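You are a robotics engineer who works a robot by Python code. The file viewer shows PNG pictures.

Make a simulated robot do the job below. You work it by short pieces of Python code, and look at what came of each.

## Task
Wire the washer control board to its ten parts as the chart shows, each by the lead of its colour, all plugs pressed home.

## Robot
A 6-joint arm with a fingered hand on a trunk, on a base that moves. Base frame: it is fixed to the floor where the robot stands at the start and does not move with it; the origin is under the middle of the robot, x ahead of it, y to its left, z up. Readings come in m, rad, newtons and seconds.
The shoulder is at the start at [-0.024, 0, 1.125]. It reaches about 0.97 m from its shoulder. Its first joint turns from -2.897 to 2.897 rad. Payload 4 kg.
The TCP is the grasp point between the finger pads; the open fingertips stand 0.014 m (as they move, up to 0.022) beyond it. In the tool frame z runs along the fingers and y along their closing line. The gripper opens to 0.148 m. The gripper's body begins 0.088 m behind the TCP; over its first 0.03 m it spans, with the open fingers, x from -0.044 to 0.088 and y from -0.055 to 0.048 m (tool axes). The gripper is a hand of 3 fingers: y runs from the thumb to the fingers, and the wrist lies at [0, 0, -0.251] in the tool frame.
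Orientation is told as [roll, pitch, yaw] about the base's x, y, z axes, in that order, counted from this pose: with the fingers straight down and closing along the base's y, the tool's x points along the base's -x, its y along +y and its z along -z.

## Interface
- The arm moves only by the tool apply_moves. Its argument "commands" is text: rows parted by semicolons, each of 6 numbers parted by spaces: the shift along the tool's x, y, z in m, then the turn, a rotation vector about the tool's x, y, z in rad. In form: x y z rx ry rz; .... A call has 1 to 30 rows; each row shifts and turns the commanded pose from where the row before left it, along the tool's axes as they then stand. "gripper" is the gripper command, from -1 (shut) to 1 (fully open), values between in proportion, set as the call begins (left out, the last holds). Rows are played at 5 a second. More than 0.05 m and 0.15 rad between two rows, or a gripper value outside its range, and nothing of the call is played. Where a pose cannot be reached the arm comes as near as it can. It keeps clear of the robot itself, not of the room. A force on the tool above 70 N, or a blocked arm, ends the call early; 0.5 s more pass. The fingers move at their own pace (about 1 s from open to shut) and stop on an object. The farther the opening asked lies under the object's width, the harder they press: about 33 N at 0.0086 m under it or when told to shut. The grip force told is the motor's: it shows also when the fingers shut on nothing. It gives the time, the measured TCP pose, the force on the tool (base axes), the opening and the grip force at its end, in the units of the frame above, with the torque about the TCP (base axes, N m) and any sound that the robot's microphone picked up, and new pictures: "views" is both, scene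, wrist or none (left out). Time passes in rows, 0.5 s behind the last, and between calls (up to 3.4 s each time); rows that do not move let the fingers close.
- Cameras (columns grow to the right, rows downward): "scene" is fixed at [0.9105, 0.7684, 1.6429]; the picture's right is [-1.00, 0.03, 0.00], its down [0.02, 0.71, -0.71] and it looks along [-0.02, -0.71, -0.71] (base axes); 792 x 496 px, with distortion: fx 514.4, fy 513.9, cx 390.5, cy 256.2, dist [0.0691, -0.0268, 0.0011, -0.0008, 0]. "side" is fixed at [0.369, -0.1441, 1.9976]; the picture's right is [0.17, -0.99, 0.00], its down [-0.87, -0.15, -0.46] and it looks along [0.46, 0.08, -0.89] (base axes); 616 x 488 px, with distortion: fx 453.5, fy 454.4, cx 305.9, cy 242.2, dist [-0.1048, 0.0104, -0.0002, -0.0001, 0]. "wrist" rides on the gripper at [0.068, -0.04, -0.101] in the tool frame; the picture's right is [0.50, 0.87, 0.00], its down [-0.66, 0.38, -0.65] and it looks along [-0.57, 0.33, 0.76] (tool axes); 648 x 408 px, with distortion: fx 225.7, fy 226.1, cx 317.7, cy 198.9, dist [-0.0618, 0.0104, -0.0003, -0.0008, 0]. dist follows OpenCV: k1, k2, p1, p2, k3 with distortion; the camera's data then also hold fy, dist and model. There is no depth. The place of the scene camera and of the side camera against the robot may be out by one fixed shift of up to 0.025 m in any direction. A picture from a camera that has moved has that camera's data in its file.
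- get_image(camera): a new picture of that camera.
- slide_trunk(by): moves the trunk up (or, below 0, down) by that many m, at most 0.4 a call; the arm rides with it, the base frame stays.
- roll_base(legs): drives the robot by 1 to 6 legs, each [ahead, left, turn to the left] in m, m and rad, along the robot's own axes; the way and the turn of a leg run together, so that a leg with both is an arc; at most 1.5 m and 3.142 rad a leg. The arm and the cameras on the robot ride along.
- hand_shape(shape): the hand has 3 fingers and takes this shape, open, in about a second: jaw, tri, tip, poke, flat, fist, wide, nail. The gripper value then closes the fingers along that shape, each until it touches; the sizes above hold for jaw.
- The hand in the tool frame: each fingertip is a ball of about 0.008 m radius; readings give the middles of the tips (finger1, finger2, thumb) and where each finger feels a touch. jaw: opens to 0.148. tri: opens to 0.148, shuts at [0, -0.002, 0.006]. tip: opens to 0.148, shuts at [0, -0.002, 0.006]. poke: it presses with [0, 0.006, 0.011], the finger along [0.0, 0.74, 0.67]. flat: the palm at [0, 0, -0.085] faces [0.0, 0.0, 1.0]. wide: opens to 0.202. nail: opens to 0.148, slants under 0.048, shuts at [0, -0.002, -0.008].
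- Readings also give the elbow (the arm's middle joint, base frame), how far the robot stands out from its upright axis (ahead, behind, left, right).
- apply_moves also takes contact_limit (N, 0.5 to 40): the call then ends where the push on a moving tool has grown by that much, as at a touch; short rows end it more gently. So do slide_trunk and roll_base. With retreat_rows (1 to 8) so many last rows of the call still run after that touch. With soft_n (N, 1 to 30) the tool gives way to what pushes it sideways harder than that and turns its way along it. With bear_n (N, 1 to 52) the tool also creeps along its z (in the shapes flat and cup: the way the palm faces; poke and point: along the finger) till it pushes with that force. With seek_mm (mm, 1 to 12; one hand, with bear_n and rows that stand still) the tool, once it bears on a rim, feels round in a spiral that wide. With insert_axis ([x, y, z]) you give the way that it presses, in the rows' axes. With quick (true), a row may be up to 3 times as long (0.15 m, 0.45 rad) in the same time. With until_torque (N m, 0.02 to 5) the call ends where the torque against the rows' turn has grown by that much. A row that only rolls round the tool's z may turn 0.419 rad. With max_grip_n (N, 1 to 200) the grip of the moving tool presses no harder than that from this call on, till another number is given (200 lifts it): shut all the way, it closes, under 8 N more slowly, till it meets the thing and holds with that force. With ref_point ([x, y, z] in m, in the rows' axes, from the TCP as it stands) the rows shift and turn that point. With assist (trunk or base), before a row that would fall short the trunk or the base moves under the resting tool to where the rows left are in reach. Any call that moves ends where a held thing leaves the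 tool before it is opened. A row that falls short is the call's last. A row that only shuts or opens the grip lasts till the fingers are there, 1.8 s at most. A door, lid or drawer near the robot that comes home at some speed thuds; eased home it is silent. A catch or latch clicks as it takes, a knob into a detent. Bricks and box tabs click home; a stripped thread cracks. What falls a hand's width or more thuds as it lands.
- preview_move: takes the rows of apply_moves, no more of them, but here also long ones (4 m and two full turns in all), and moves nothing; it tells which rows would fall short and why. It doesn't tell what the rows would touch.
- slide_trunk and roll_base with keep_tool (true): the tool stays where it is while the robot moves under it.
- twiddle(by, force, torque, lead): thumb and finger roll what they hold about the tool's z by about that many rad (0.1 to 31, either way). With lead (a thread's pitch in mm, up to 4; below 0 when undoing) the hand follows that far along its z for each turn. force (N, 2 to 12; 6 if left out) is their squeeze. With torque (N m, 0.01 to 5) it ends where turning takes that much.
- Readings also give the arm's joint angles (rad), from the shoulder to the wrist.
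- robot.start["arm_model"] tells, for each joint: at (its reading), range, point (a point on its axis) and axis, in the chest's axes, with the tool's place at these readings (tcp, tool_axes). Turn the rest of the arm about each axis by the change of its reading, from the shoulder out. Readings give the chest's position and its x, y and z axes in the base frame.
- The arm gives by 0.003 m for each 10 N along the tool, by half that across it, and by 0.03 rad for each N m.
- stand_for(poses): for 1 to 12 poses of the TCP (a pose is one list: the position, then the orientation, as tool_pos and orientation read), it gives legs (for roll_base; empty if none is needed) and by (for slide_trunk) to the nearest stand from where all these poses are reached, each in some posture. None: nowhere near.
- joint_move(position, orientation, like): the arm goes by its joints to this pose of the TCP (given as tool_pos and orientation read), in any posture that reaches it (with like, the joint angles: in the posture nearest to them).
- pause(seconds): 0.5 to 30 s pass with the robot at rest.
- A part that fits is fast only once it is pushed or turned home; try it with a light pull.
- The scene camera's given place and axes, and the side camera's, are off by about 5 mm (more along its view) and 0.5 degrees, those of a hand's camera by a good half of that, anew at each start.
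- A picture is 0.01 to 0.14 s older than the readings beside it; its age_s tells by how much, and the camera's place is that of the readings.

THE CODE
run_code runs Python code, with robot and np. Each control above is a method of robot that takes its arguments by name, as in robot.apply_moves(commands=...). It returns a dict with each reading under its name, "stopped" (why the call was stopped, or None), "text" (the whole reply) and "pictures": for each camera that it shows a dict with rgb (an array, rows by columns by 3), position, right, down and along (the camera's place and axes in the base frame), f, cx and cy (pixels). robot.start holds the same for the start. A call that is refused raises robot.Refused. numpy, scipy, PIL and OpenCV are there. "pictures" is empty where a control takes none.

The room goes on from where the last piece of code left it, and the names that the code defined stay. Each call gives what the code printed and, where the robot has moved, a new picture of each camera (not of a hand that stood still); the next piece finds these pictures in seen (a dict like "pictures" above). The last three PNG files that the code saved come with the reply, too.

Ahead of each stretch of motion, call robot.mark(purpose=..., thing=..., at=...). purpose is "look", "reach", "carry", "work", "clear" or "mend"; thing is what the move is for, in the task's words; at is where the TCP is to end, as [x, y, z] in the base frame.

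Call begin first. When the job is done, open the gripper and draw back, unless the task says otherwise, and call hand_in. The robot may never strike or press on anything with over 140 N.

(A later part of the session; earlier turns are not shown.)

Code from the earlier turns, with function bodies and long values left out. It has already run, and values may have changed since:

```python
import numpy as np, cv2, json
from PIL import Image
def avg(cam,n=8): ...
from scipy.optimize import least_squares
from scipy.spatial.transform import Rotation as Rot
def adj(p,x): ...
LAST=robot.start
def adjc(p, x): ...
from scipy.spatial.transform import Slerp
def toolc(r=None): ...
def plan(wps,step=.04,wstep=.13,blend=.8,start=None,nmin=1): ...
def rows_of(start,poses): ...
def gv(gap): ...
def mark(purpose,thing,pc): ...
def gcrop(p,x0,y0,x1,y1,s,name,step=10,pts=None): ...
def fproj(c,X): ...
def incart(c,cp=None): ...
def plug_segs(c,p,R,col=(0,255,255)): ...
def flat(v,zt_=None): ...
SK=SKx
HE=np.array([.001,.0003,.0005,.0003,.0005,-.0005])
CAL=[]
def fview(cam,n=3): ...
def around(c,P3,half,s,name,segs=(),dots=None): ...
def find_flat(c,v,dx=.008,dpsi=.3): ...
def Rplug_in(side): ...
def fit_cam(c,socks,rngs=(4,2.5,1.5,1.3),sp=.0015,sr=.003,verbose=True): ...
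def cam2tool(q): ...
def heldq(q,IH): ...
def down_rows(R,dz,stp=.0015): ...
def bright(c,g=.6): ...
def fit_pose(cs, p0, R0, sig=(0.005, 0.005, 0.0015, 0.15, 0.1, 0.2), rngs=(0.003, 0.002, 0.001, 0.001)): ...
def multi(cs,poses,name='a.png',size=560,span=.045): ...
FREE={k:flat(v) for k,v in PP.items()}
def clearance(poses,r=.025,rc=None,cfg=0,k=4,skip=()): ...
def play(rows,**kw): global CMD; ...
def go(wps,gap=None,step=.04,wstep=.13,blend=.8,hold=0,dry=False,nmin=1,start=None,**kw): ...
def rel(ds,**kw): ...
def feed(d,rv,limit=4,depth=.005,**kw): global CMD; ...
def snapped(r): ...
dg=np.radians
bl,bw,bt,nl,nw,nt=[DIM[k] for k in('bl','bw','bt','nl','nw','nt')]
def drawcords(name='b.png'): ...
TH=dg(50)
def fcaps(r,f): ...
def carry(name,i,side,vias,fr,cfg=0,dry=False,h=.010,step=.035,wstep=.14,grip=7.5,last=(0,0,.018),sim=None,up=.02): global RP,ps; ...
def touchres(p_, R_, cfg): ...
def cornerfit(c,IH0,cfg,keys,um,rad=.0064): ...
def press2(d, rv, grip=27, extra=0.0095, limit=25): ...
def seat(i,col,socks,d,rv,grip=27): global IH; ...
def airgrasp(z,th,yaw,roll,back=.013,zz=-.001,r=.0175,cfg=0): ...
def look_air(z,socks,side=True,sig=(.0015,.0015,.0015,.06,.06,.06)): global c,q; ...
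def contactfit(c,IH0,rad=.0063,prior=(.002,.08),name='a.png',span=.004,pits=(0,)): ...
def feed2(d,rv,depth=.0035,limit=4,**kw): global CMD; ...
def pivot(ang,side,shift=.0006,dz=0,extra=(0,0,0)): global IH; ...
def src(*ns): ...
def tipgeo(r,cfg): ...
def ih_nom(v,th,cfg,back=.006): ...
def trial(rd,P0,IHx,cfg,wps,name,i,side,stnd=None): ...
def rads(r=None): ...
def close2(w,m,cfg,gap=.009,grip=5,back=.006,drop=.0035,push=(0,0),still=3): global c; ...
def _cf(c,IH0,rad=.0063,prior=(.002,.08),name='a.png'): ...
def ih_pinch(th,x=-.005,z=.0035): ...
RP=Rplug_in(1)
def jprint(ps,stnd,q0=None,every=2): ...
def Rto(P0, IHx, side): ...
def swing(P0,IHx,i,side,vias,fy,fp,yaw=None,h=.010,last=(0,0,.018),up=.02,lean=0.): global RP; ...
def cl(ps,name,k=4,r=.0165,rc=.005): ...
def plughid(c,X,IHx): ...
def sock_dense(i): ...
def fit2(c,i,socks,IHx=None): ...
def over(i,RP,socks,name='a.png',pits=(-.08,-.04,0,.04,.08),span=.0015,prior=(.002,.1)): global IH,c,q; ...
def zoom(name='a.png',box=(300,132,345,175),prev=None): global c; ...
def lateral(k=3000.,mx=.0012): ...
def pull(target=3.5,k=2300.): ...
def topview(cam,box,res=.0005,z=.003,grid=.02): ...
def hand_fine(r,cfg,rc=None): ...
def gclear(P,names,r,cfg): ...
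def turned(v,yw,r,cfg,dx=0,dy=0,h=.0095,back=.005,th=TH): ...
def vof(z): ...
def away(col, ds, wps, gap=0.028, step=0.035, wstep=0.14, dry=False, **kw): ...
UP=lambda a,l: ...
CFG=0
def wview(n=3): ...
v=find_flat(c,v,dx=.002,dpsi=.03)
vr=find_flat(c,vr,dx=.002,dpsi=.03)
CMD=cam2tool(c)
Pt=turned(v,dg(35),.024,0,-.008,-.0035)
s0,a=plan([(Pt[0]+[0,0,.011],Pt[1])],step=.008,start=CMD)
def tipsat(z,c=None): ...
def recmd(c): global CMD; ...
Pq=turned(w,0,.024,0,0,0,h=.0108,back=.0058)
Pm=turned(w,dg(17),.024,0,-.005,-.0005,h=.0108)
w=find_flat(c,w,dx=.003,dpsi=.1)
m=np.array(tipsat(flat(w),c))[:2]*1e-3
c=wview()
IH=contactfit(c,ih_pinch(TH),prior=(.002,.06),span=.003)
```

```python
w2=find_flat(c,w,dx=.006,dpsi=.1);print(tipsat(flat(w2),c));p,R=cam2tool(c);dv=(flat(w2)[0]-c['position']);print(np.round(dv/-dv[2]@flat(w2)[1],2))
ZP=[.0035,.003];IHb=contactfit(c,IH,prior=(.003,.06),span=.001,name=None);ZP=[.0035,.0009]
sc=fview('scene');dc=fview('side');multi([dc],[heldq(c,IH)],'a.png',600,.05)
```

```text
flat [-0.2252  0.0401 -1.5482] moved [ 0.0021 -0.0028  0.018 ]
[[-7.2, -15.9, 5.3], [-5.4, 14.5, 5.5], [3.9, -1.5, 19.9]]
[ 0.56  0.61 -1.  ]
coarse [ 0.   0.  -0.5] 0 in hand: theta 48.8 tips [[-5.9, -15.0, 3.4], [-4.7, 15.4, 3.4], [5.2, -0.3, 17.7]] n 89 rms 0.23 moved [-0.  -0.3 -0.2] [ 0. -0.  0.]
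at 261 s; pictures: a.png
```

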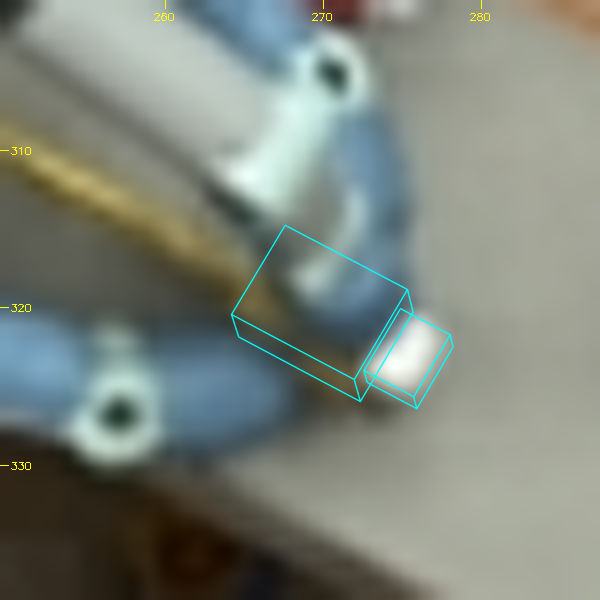

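```python
c0=wview();r=rel([[0,0,-.0015],[0,0,-.001],[0,0,0]],gripper=gv(.009),max_grip_n=20);print(rads(),tipsat(flat(w)))
c=wview();IH=contactfit(c,IH,prior=(.002,.06),span=.002,name='b.png');Image.fromarray(np.hstack([gcrop(dict(k,rgb=bright(k,.7)),270,130,400,230,5,None) for k in(c0,c)])).save('a.png')
```

```text
t 264.0 tcp [-0.2245  0.0465  0.8768] F [ 0.1  0.3 -0.4] gap 0.0146 grip 20.1 |  | 
    tips [[0.0137, 0.0027, 0.0041], [-0.0134, 0.0022, 0.0049], [-0.0003, -0.0051, 0.0008]] touch [[0.01, 0.0029, 0.0043], [-0.0079, 0.0016, 0.0054], [-0.0004, -0.0017, 0.0054]]
    off command mm [1.6 0.7 0.9]
r [14.  13.6  5.1] touch [1, 1, 1] [[-2.4, -10.9, 6.4], [-1.1, 16.2, 6.2], [0.3, 3.1, 14.5]]
coarse [1. 0. 0.] 0 in hand: theta 51.3 tips [[-4.6, -13.3, 4.1], [-3.8, 13.8, 3.8], [-2.4, 0.7, 12.2]] n 80 rms 0.31 moved [ 0.5 -1.4 -1.7] [-0.    0.04 -0.02]
at 264 s; pictures: scene, wrist, side, b.png, a.png
```

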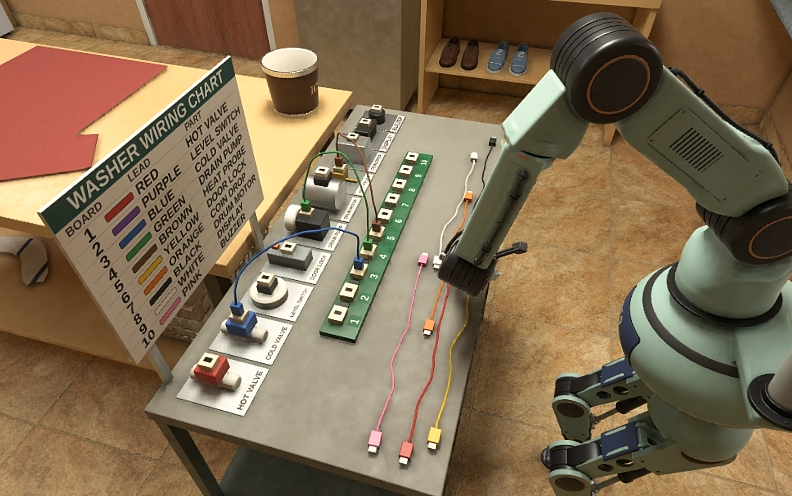

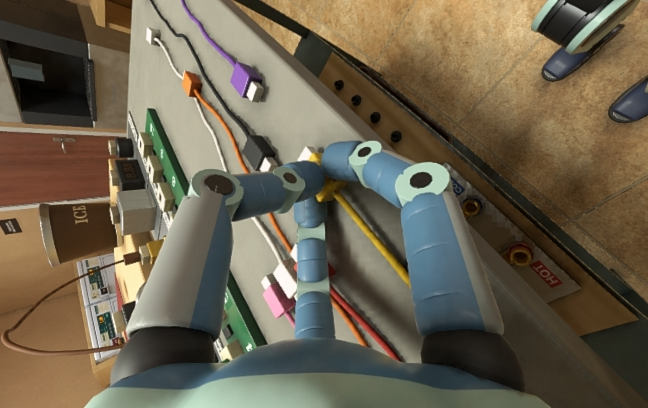

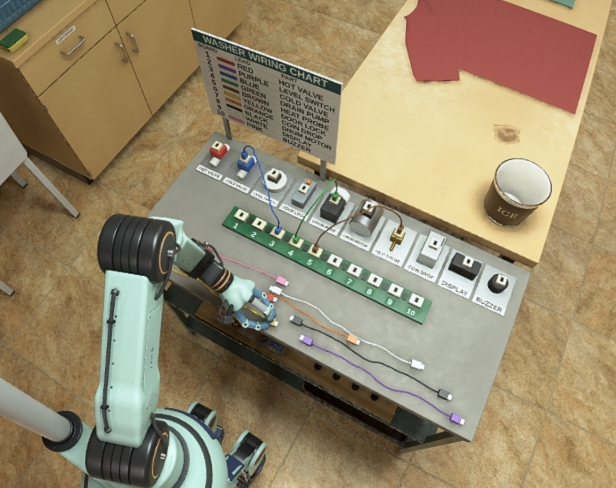

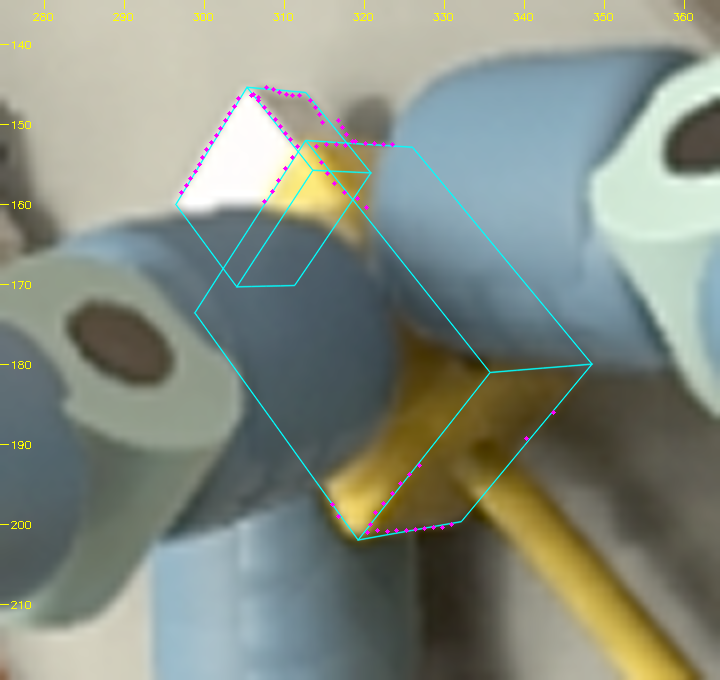

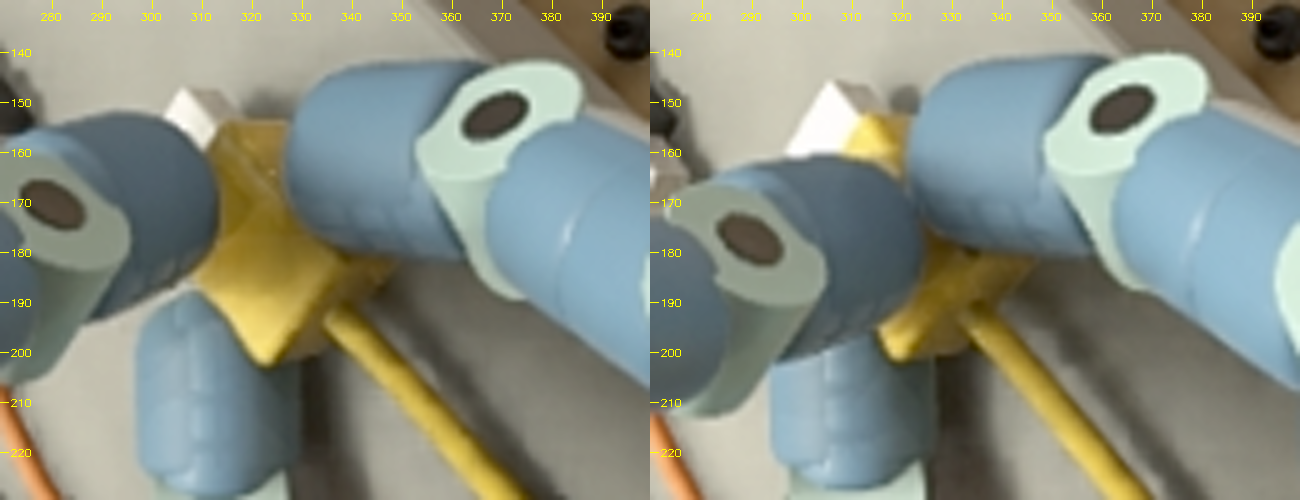

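```python
IHc=(IH[0]+[0,.0015,.0003],IH[1]);P0=CMD
W=swing(P0,IHc,5,-1,[(-.23,-.075,.075),(-.218,-.195,.11),(-.105,-.14,.115)],[.3,.6,.9],[.3,.65,.9],last=(-.004,-.004,.018),h=.011);ps=go(W,dry=True,step=.035,wstep=.14);k=cl(ps[2:],'yellowR');print(k)
assert k[0][0][0]>8
mark('carry','yellow plug to board socket 6',W[-1][0]);r=go(W,step=.035,wstep=.14,hold=2,gripper=gv(.009),max_grip_n=10);print(rads())
IH=IHc;d,rv=over(5,RP,[3,4,5,6,7],pits=(-.1,-.05,0,.05,.1,.15),span=.002)
```

```text
18 rows margin 0.38 reach 0.688 jump 0.43
[((20.7, 15, 25), 'sock5'), ((21.5, 15, 28), 'sock6'), ((27.4, 0, 12), 'blackL'), ((33.0, 15, 28), 'board')]
20 rows margin 0.38 reach 0.688 jump 0.43
t 268.2 tcp [ 0.0019 -0.0378  0.923 ] F [-0.1 -0.3 -0.4] gap 0.0145 grip 10.2 |  | 
    tips [[0.0144, 0.0035, 0.0052], [-0.0141, 0.0023, 0.0053], [0.0005, -0.0079, 0.0022]] touch [[0.0089, 0.0034, 0.0044], [-0.0093, 0.0028, 0.0051], [0.0003, -0.0017, 0.0061]]
    off command mm [1.5 2.3 0.7]
r [14.8 14.3  7.9] touch [1, 1, 1]
coarse [1. 0. 1.] 0 in hand: theta 51.9 tips [[-4.7, -14.3, 3.4], [-4.6, 14.2, 3.0], [-0.4, 0.2, 13.6]] n 90 rms 0.25 moved [-0.2 -0.6  0.2] [ 0.04  0.01 -0.02]
socket fit mm [ 0.3 -0.1 -0.9] n 66 rms 0.48
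nose - slot mm [0.8 1.9 9.4] plug rot [ 0.012  0.019 -0.039]
at 268 s; pictures: scene, wrist, side, a.png
```

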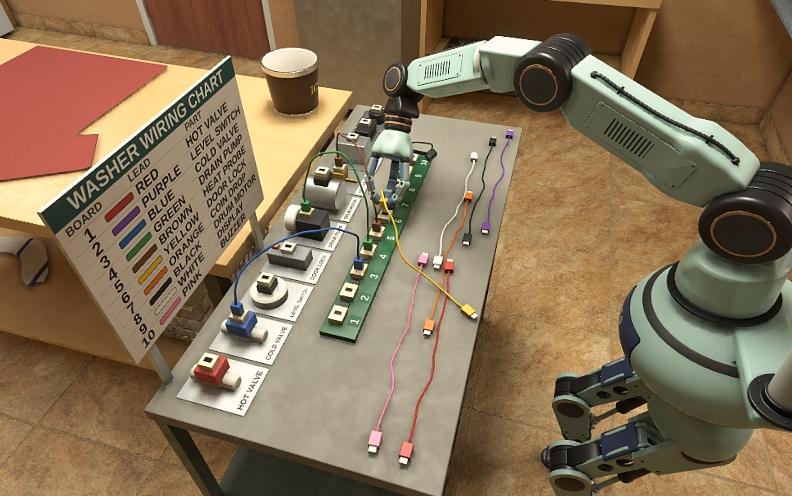

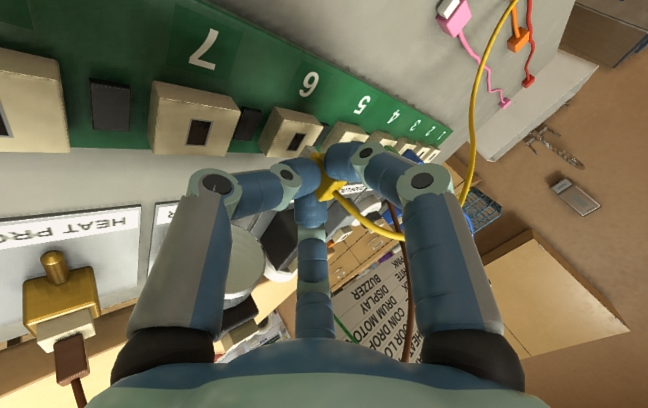

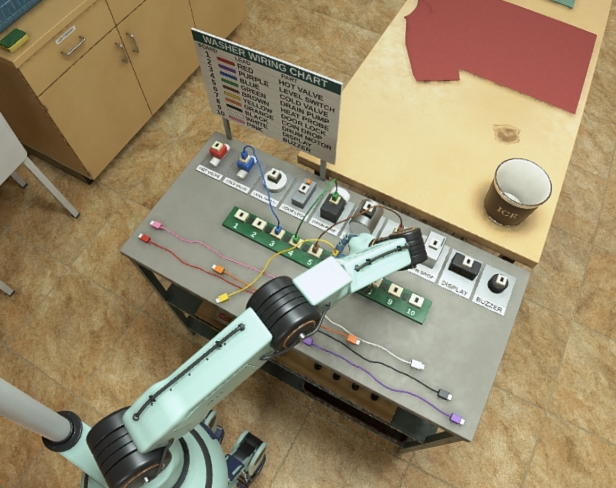

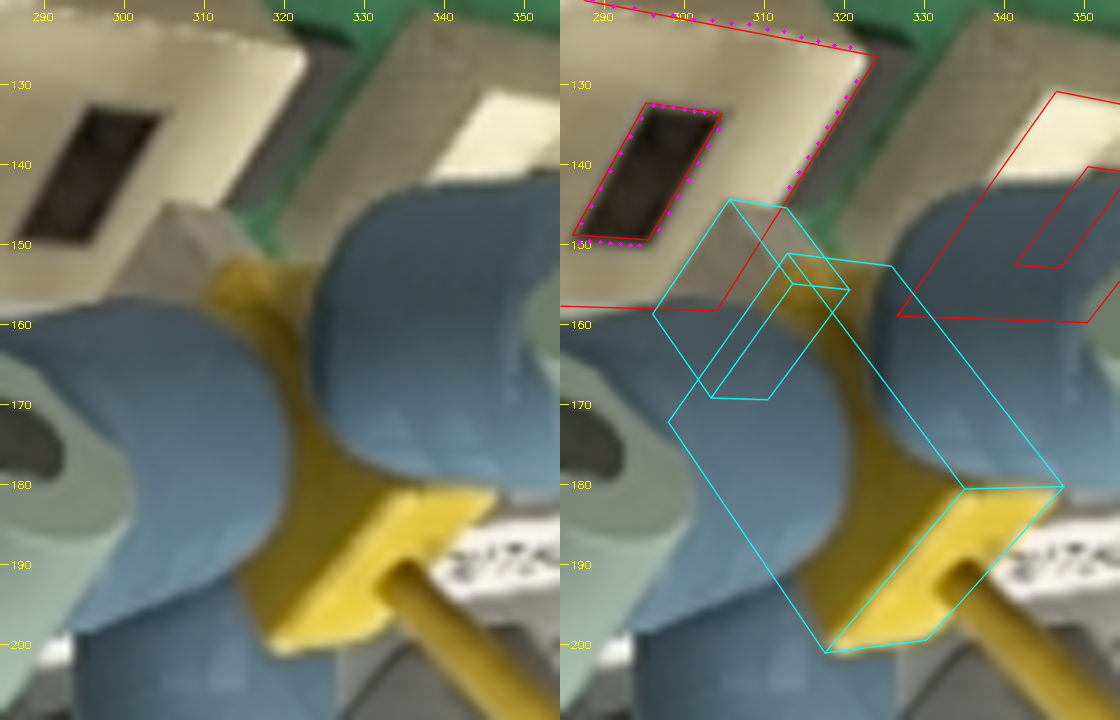

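```python
ZB={0:(285,128,330,171),1:(298,132,343,175)}
mark('work','yellow plug into board socket 6',toolc()[0]-[0,0,d[2]+.009])
r=feed(d,rv*[.7,.5,.6],limit=3.5);print(rads());zoom(box=ZB[CFG])
```

```text
t 270.4 tcp [ 0.0003 -0.0397  0.9125] F [0.2 0.2 0.8] gap 0.0149 grip 9.9 | stopped in row 7: the force on the tool changed by as much as was aske | 
    tips [[0.0144, 0.0035, 0.0052], [-0.0145, 0.0029, 0.005], [0.0005, -0.0079, 0.0022]] touch [[0.0094, 0.0039, 0.0048], [-0.0087, 0.0029, 0.0048], [-0.0003, -0.0015, 0.0058]]
    off command mm [0. 0. 0.]
r [14.8 14.8  7.9] touch [1, 1, 1]
at 271 s; pictures: scene, wrist, side, a.png
```

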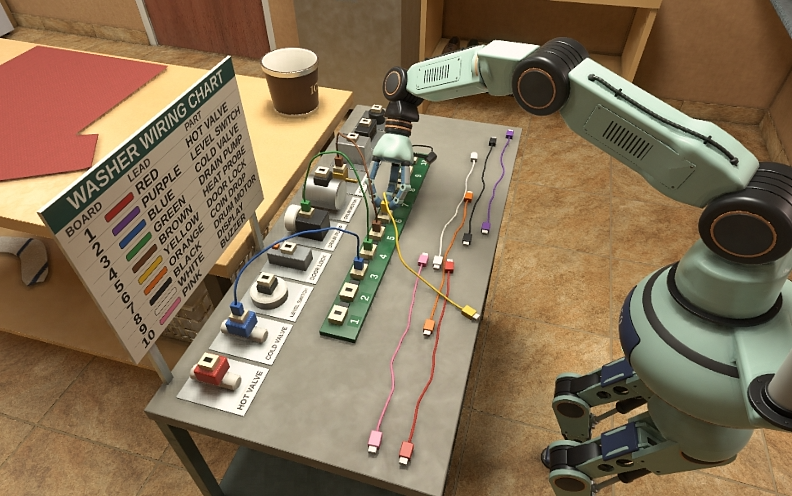

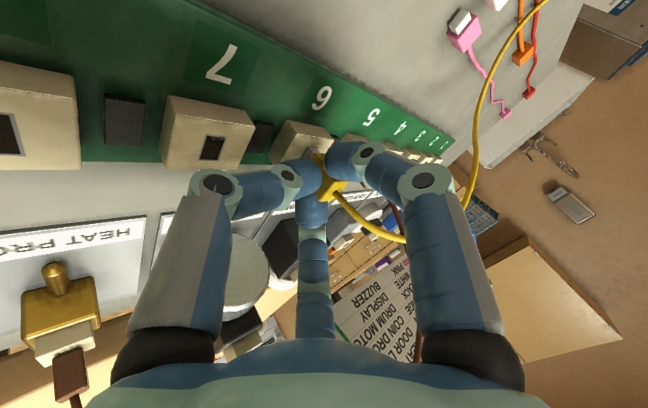

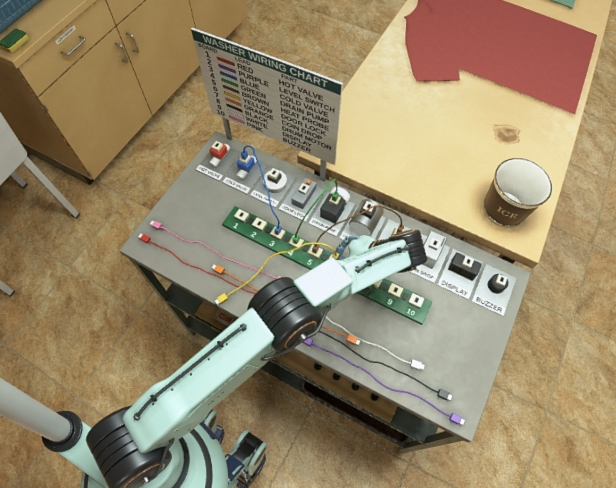

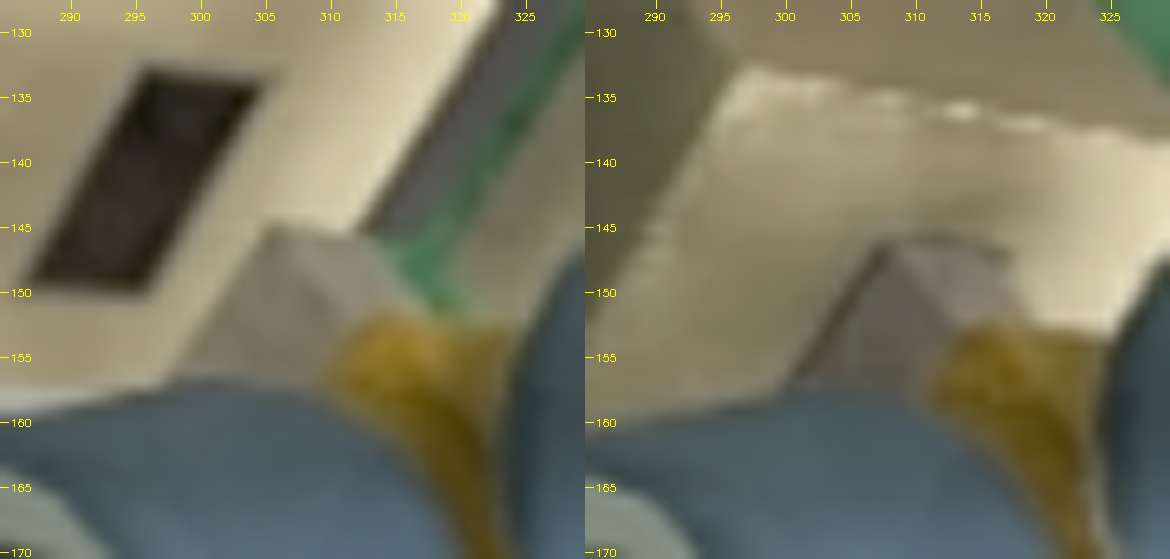

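```python
r=rel([[0,0,0],[0,0,-.001]]+[[0,0,-.004]]*4,contact_limit=24,gripper=gv(.009),max_grip_n=20);print(rads(),snapped(r));zoom(box=(285,128,355,205))
```

```text
t 272.2 tcp [ 0.0015 -0.0416  0.9025] F [-1.  -0.8 18.8] gap 0.0158 grip 20.3 |  | 
    tips [[0.0146, 0.0052, 0.0037], [-0.0126, 0.0029, 0.0036], [0.0006, -0.0007, -0.002]] touch [[0.0097, 0.0051, 0.0037], [-0.0076, 0.0026, 0.0046], [-0.0004, 0.0028, 0.002]]
    off command mm [ 1.2 -1.9  7. ]
r [15.5 12.9  0.9] touch [1, 1, 1] False
at 272 s; pictures: scene, wrist, side, a.png
```

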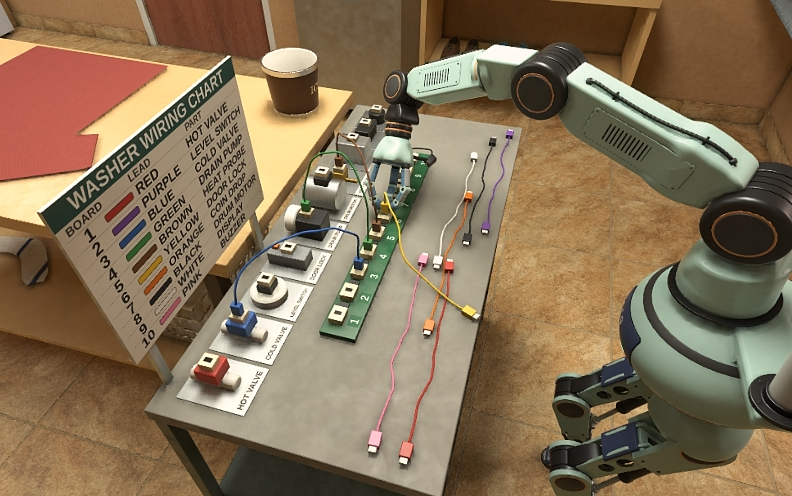

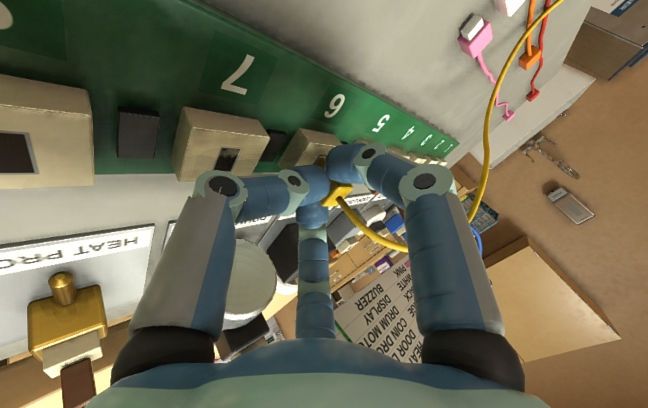

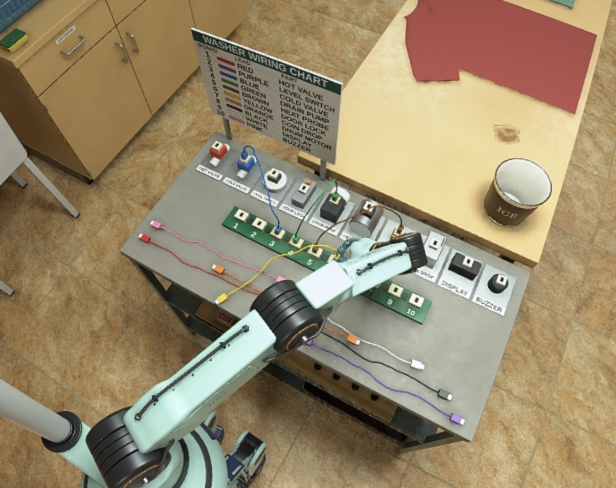

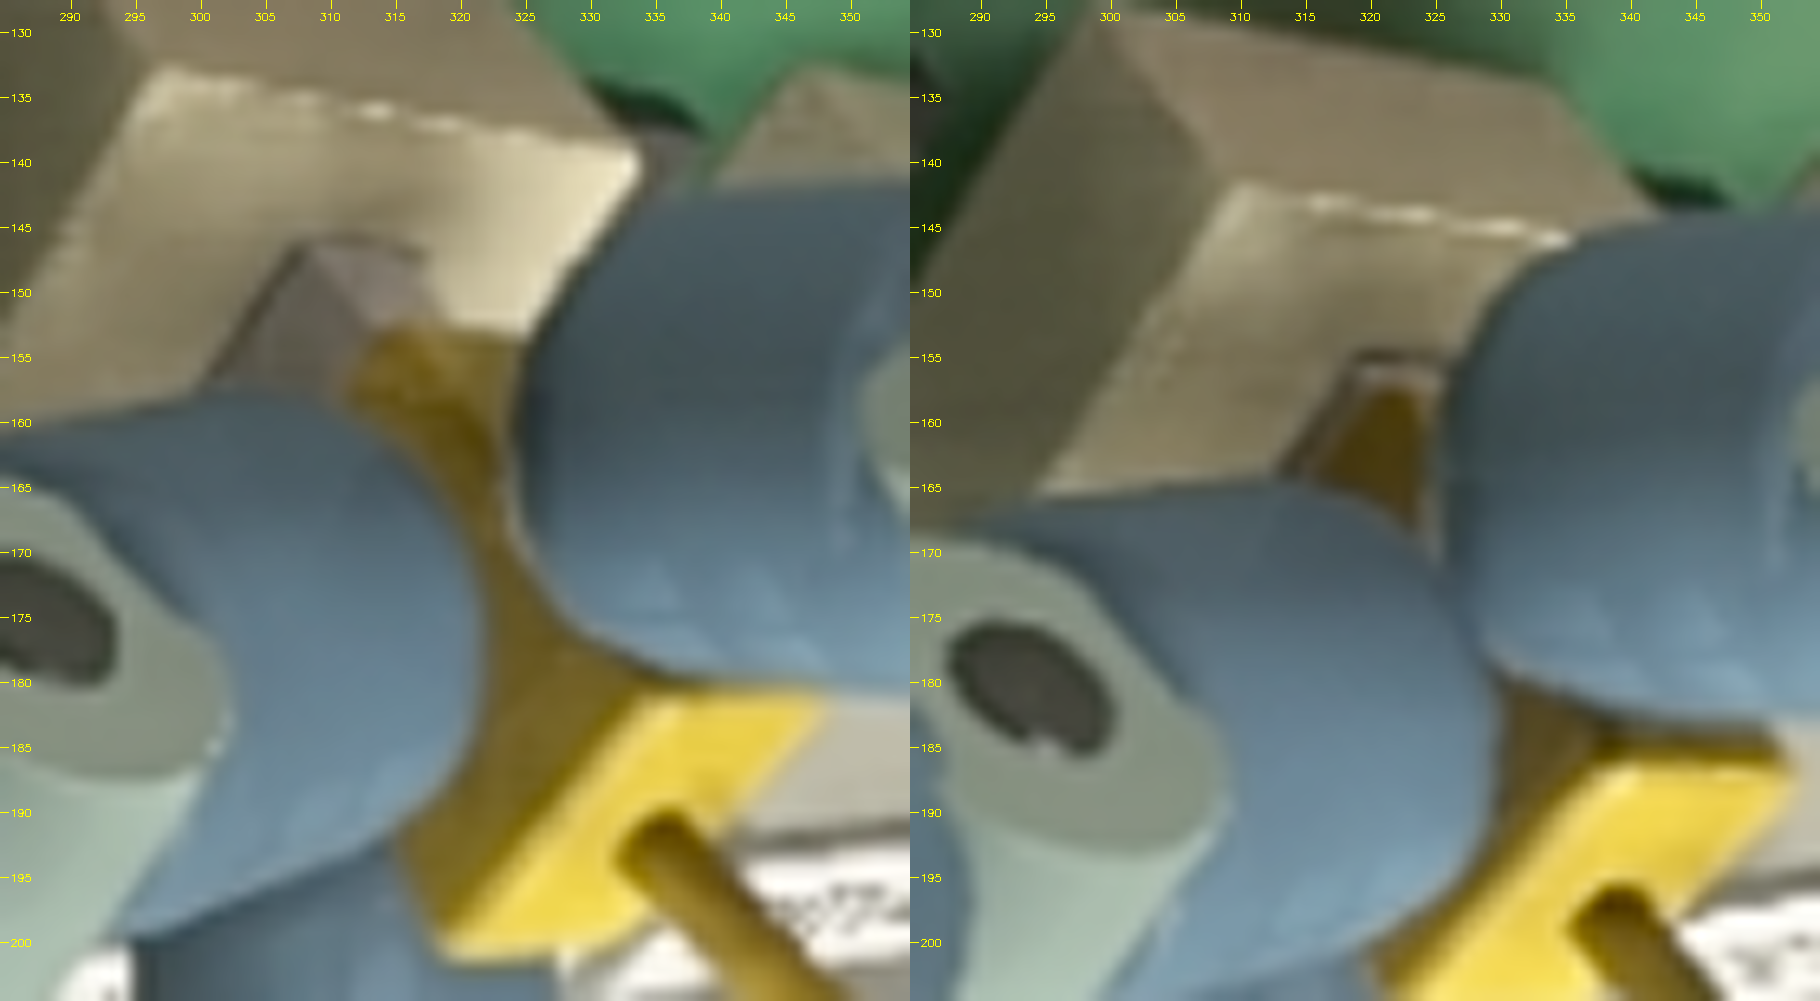

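```python
r=rel([[0,-.0003,-.0025],[0,0,-.0025]],contact_limit=10,gripper=gv(.009),max_grip_n=25);print(rads(),snapped(r));zoom(box=(300,135,360,200))
```

```text
t 273.1 tcp [ 0.0011 -0.0442  0.8978] F [ 1.5 -1.3 18.1] gap 0.0148 grip 22.4 |  | 
    tips [[0.0129, 0.0023, 0.0027], [-0.0137, -0.0021, 0.0027], [0.0001, 0.0022, -0.005]] touch [[0.0089, 0.0048, 0.0097], [-0.0103, -0.0039, 0.0108], [-0.0025, 0.0059, 0.002]]
    off command mm [ 0.8 -4.2  7.3]
r [13.1 13.9  2.2] touch [1, 1, 1] False
at 273 s; pictures: scene, wrist, side, a.png
```

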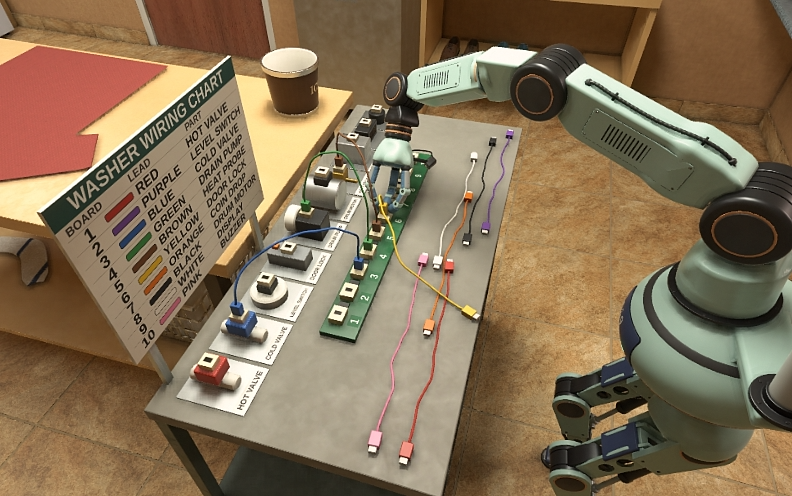

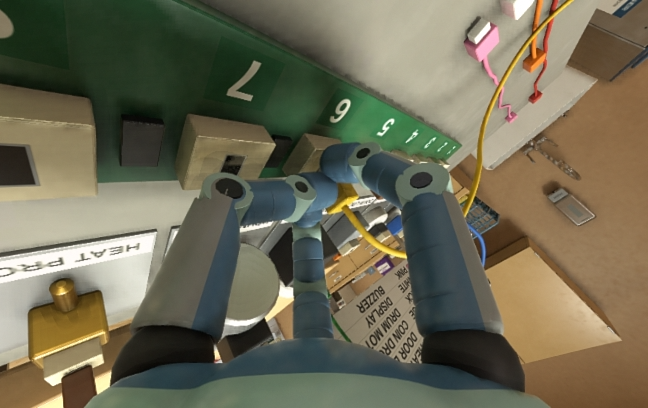

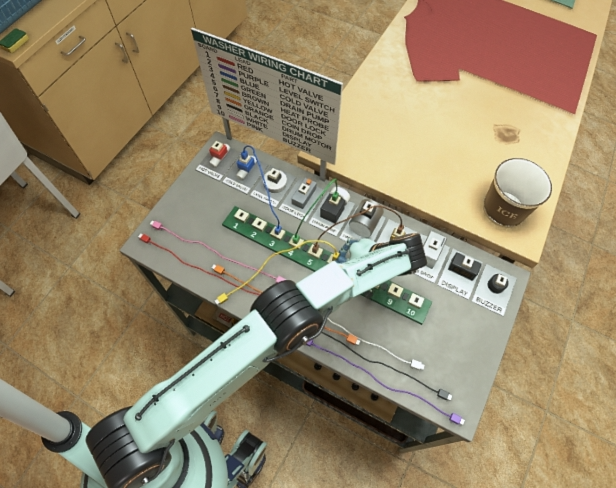

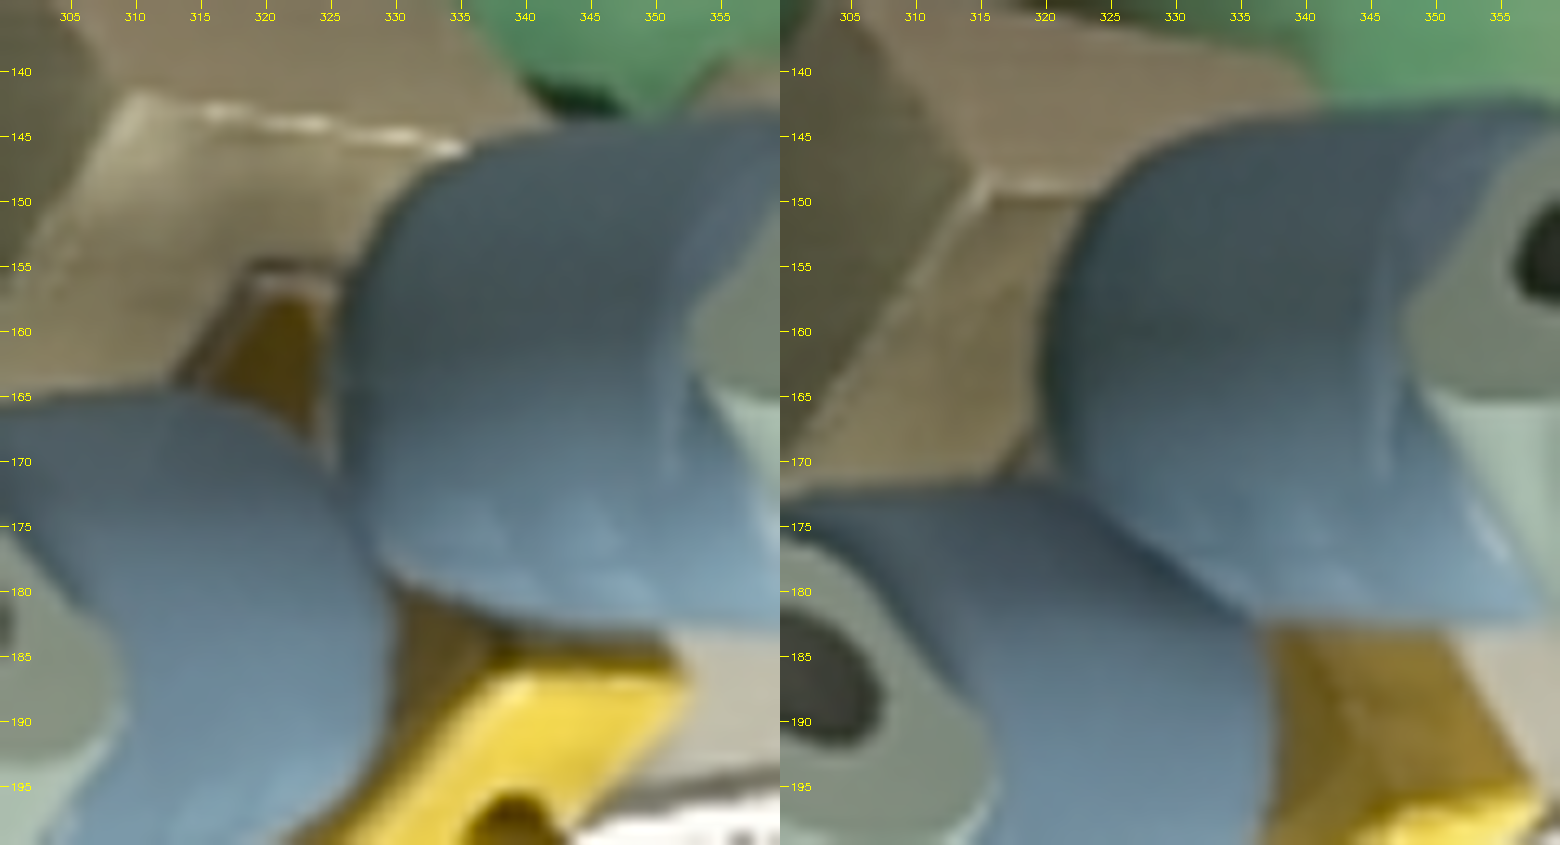

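```python
mark('mend','yellow plug in board socket 6',CMD[0]+[0,0,.0095]);c1=c;z1=None
r=rel([[0,.0005,.003],[0,.0005,.003],[0,0,.0025],[0,0,.001],[0,0,0],[0,0,0]],gripper=gv(.009),max_grip_n=10);print(rads());zoom(box=(300,135,370,215))
```

```text
t 274.5 tcp [ 0.0015 -0.0434  0.8991] F [-0.7 -1.4 -0.7] gap 0.0139 grip 10.6 | stopped in row 5: the held thing left the tool; the commanded pose is  | 
    tips [[0.0134, 0.002, 0.0039], [-0.013, -0.0034, 0.0033], [0.0002, -0.0034, -0.0007]] touch [[0.0081, 0.0031, 0.008], [-0.009, -0.0003, 0.0092], None]
    off command mm [0. 0. 0.]
r [13.5 13.4  3.4] touch [1, 1, 0]
at 274 s; pictures: scene, wrist, side, a.png
```

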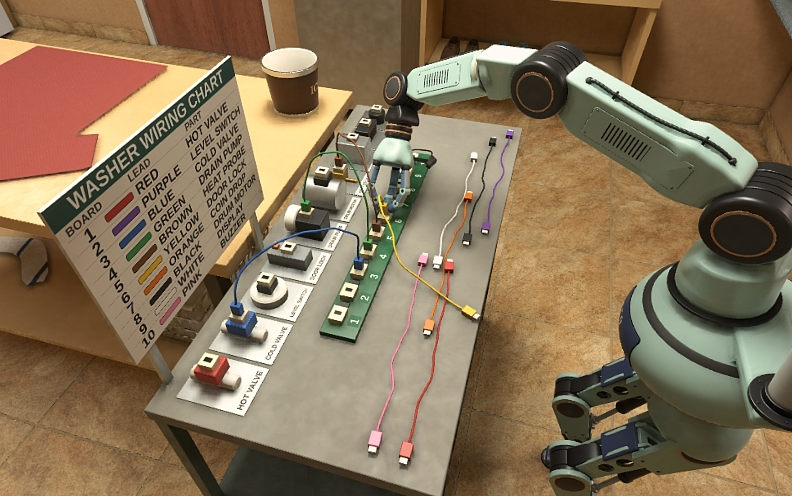

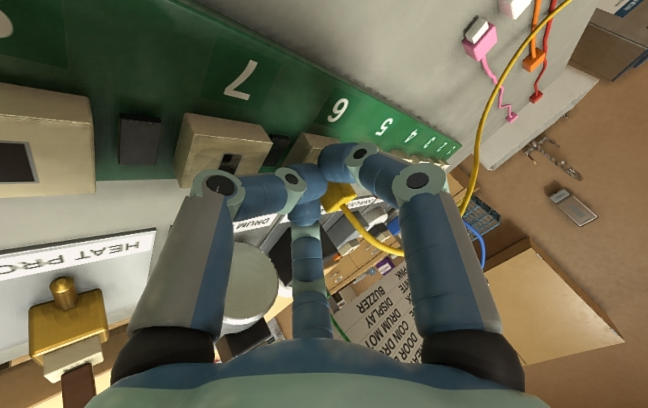

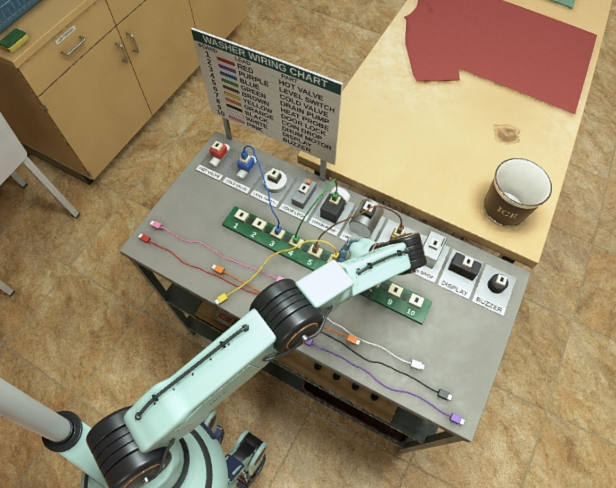

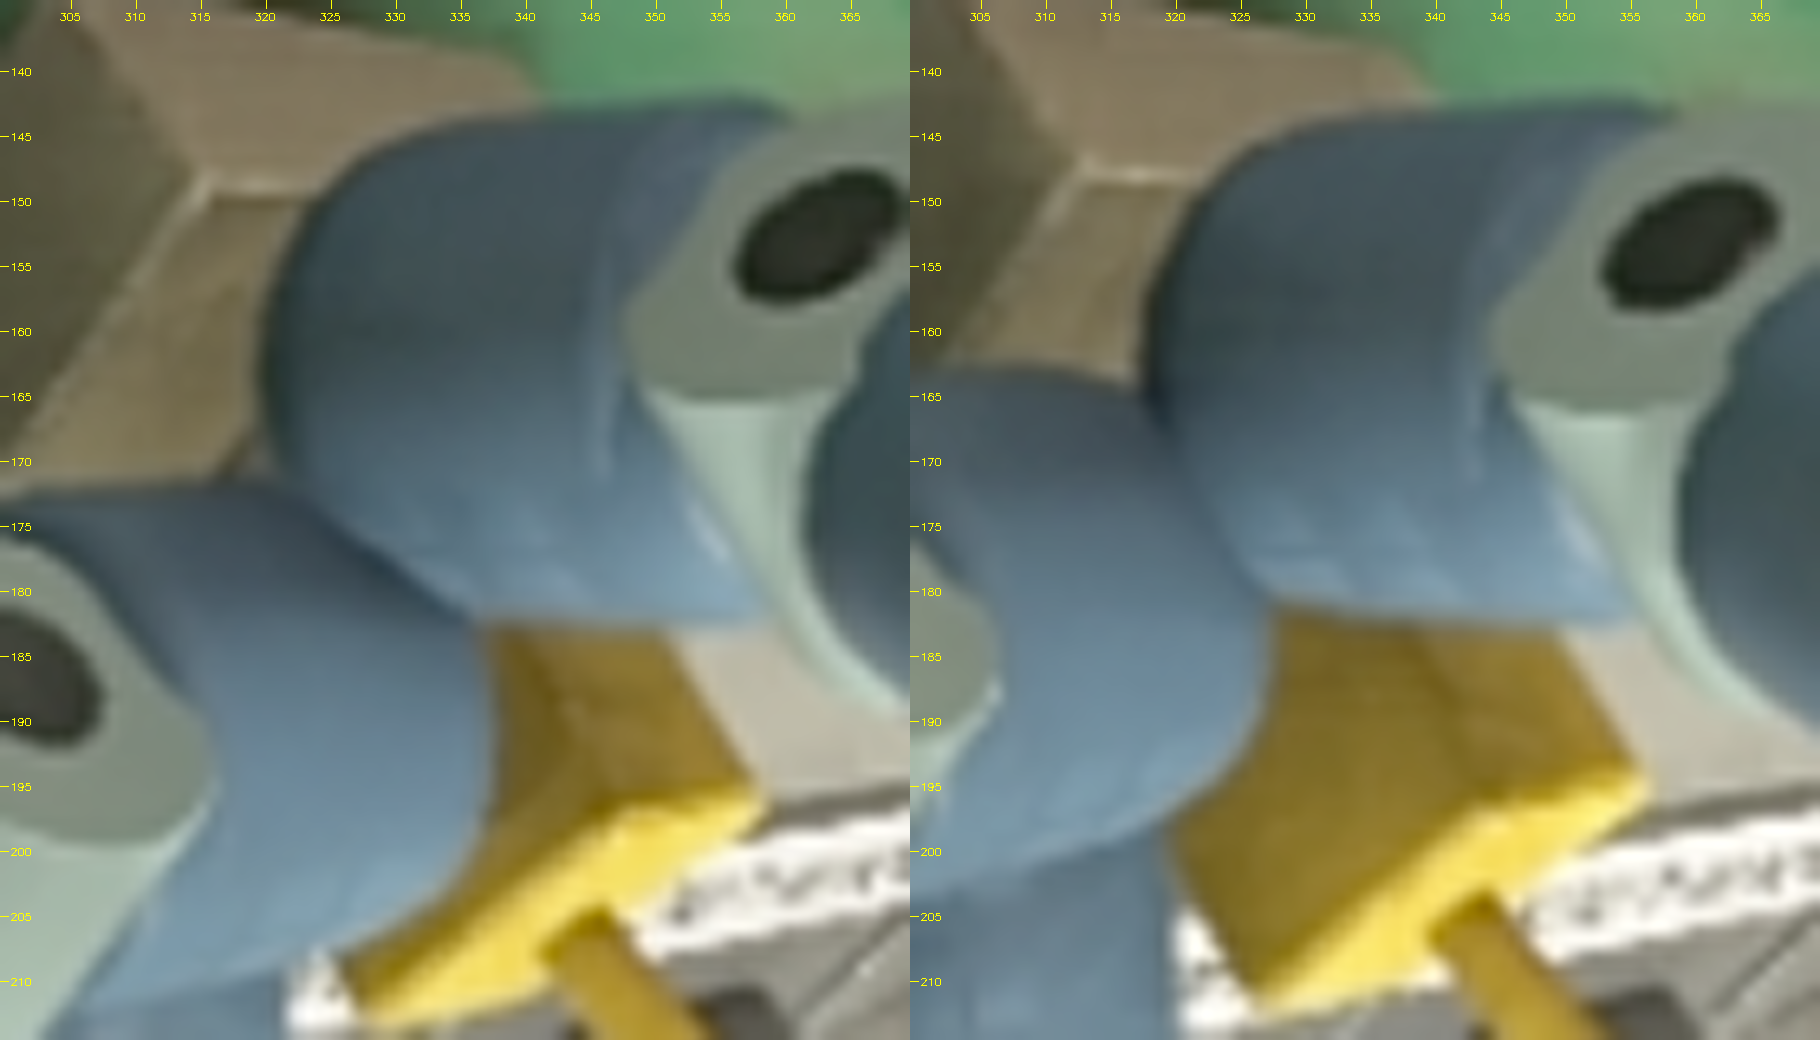

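```python
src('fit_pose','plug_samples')
c=wview(5);q=fit_cam(c,[5,6,7],sp=.002,sr=.005);sc=fview('scene',6)
z0=(SK[5]+[0,0,bl/2+.005],Rplug_in(-1))
keys=np.array([[-1,1,1],[-1,-1,1],[-1,-1,-1]])*np.array([bl,bw,bt])/2;print(np.round(fproj(q,keys@z0[1].T+z0[0]),1))
um=np.array([[326,212.3],[344,196.5],[356.7,194.3]])
def cf(x):
    z=(z0[0]+x[:3],Rot.from_rotvec(x[3:]).as_matrix()@z0[1]);n_=z[0]+z[1][:,0]*(bl/2+nl)-SK[5]
    return np.r_[((fproj(q,keys@z[1].T+z[0])-um)/.7).ravel(),n_[:2]/.0008,x[3:]/.3]
o=least_squares(cf,np.zeros(6),x_scale=[1e-3]*3+[.05]*3);z=(z0[0]+o.x[:3],Rot.from_rotvec(o.x[3:]).as_matrix()@z0[1]);print(np.round(o.fun,1),np.round(o.x,4),'nose',np.round((z[0]+z[1][:,0]*(bl/2+nl)-SK[5])*1e3,1),tipsat(z,q))
multi([dict(q,rgb=bright(q,.75)),sc],[z],'a.png',650,.035)
```

```text
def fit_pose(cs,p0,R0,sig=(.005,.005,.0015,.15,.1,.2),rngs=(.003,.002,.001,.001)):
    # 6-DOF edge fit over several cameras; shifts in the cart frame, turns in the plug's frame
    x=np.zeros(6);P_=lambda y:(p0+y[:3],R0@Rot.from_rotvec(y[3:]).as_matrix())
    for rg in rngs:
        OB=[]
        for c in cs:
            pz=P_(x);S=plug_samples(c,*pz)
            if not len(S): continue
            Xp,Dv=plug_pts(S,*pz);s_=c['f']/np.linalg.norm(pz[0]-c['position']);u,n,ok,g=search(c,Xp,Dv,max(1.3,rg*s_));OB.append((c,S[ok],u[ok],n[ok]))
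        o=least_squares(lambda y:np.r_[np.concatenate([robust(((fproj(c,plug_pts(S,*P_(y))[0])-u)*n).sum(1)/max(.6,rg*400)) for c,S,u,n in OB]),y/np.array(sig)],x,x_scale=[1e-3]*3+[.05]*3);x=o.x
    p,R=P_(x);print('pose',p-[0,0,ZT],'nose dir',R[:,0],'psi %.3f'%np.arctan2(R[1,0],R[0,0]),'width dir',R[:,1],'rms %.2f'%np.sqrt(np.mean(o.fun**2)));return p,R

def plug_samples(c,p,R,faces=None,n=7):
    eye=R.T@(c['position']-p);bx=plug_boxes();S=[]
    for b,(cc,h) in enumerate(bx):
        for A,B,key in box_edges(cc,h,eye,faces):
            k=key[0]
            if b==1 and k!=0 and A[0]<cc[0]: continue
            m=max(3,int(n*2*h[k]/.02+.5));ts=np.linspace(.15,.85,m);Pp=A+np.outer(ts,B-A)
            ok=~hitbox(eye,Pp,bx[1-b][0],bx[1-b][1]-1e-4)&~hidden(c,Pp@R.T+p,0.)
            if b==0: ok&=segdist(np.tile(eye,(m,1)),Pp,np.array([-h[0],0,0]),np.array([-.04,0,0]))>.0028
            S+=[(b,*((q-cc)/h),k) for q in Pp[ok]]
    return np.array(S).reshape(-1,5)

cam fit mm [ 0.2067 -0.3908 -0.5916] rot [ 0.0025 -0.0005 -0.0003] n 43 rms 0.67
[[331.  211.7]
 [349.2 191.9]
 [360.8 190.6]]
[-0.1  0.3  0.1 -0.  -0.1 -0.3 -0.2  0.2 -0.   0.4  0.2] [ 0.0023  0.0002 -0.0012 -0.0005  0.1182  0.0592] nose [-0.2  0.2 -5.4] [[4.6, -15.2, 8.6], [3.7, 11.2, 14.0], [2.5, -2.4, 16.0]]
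at 274 s; pictures: a.png
```

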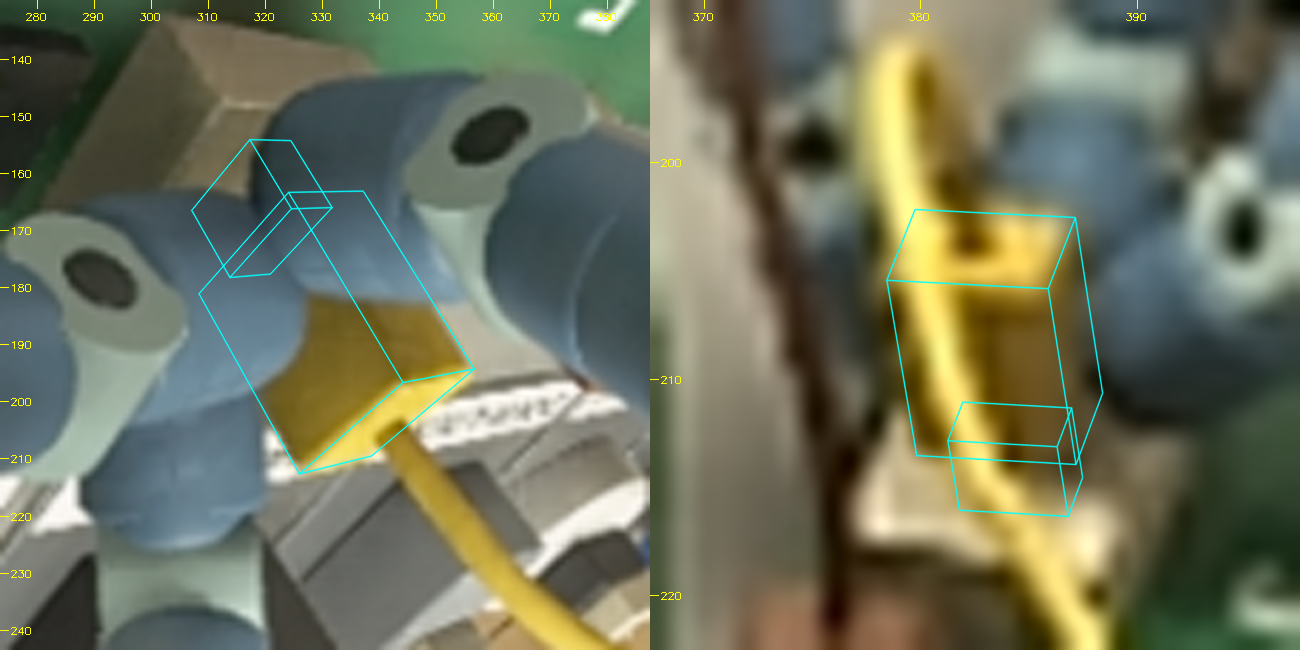

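```python
print(np.round(LAST['joint angles'],2));CMD=cam2tool(q);zs=(SK[5]+[.001,0,bl/2+nl-.0054],Rplug_in(-1))
A=airgrasp(zs,dg(70),0,0,back=.0065,zz=-.009,r=.017,cfg=0);B=(A[0]+[0,-.021,.002],A[1])
print(np.round((A[0]-CMD[0])*1e3,1),np.round((B[0]-CMD[0])*1e3,1),clearance([A,(A[0]-[0,0,.005],A[1])],r=.017,cfg=0,skip=('yellowR',),k=5),clearance([B,A],r=.024,cfg=0,skip=('yellowR',),k=3))
Q=Slerp([0,1],Rot.from_matrix([CMD[1],B[1]]))
r=go([(CMD[0]+[0,-.005,.0015],Q(.15).as_matrix()),B],step=.004,wstep=.09,blend=.4,gripper=gv(.009),max_grip_n=4);print(rads())
def standing(i,side,socks,z,name='a.png',sig=(.002,.002,.002,.08,.12,.12)):
    global c,q
    c=wview(4);q=fit_cam(c,socks,sp=.002,sr=.005,verbose=False);z=fit_pose([q],*z,sig=sig,rngs=(.002,.0015,.001));print('nose mm',np.round((z[0]+z[1][:,0]*(bl/2+nl)-SK[i])*1e3,1),'tips',tipsat(z,q));multi([dict(q,rgb=bright(q,.75)),fview('scene')],[z],name,600,.035);return z
z=standing(5,-1,[5,6,7],z)
```

```text
[ 0.43  1.08  0.    0.87  0.66  1.44 -2.25]
[ 0.4 11.8 10.1] [ 0.4 -9.2 12.1] [((-0.3, 1, 24), 'sock5'), ((8.3, 1, 28), 'sock6'), ((12.8, 1, 24), 'board'), ((17.6, 0, 41), 'cord brown'), ((24.8, 1, 24), 'table')] [((3.4, 1, 24), 'sock5'), ((4.3, 0, 24), 'sock6'), ((15.4, 1, 24), 'board')]
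6 rows margin 0.57 reach 0.688 jump 0.07
t 276.1 tcp [ 0.0024 -0.0526  0.9115] F [0.1 0.3 0.6] gap 0.0118 grip 0.0 |  | 
    off command mm [ 1.4 -0.6 -0.1]
r [ 9.4  8.9 10.5] touch []
pose [ 0.0025 -0.0285  0.0406] nose dir [-0.1278 -0.0177 -0.9916] psi -3.004 width dir [ 0.9908  0.0428 -0.1284] rms 0.63
nose mm [-0.2  1.2 -5.3] tips [[-7.6, -10.8, 17.6], [-10.1, 5.2, 19.1], [-3.7, -2.9, 32.1]]
at 276 s; pictures: scene, wrist, side, a.png
```

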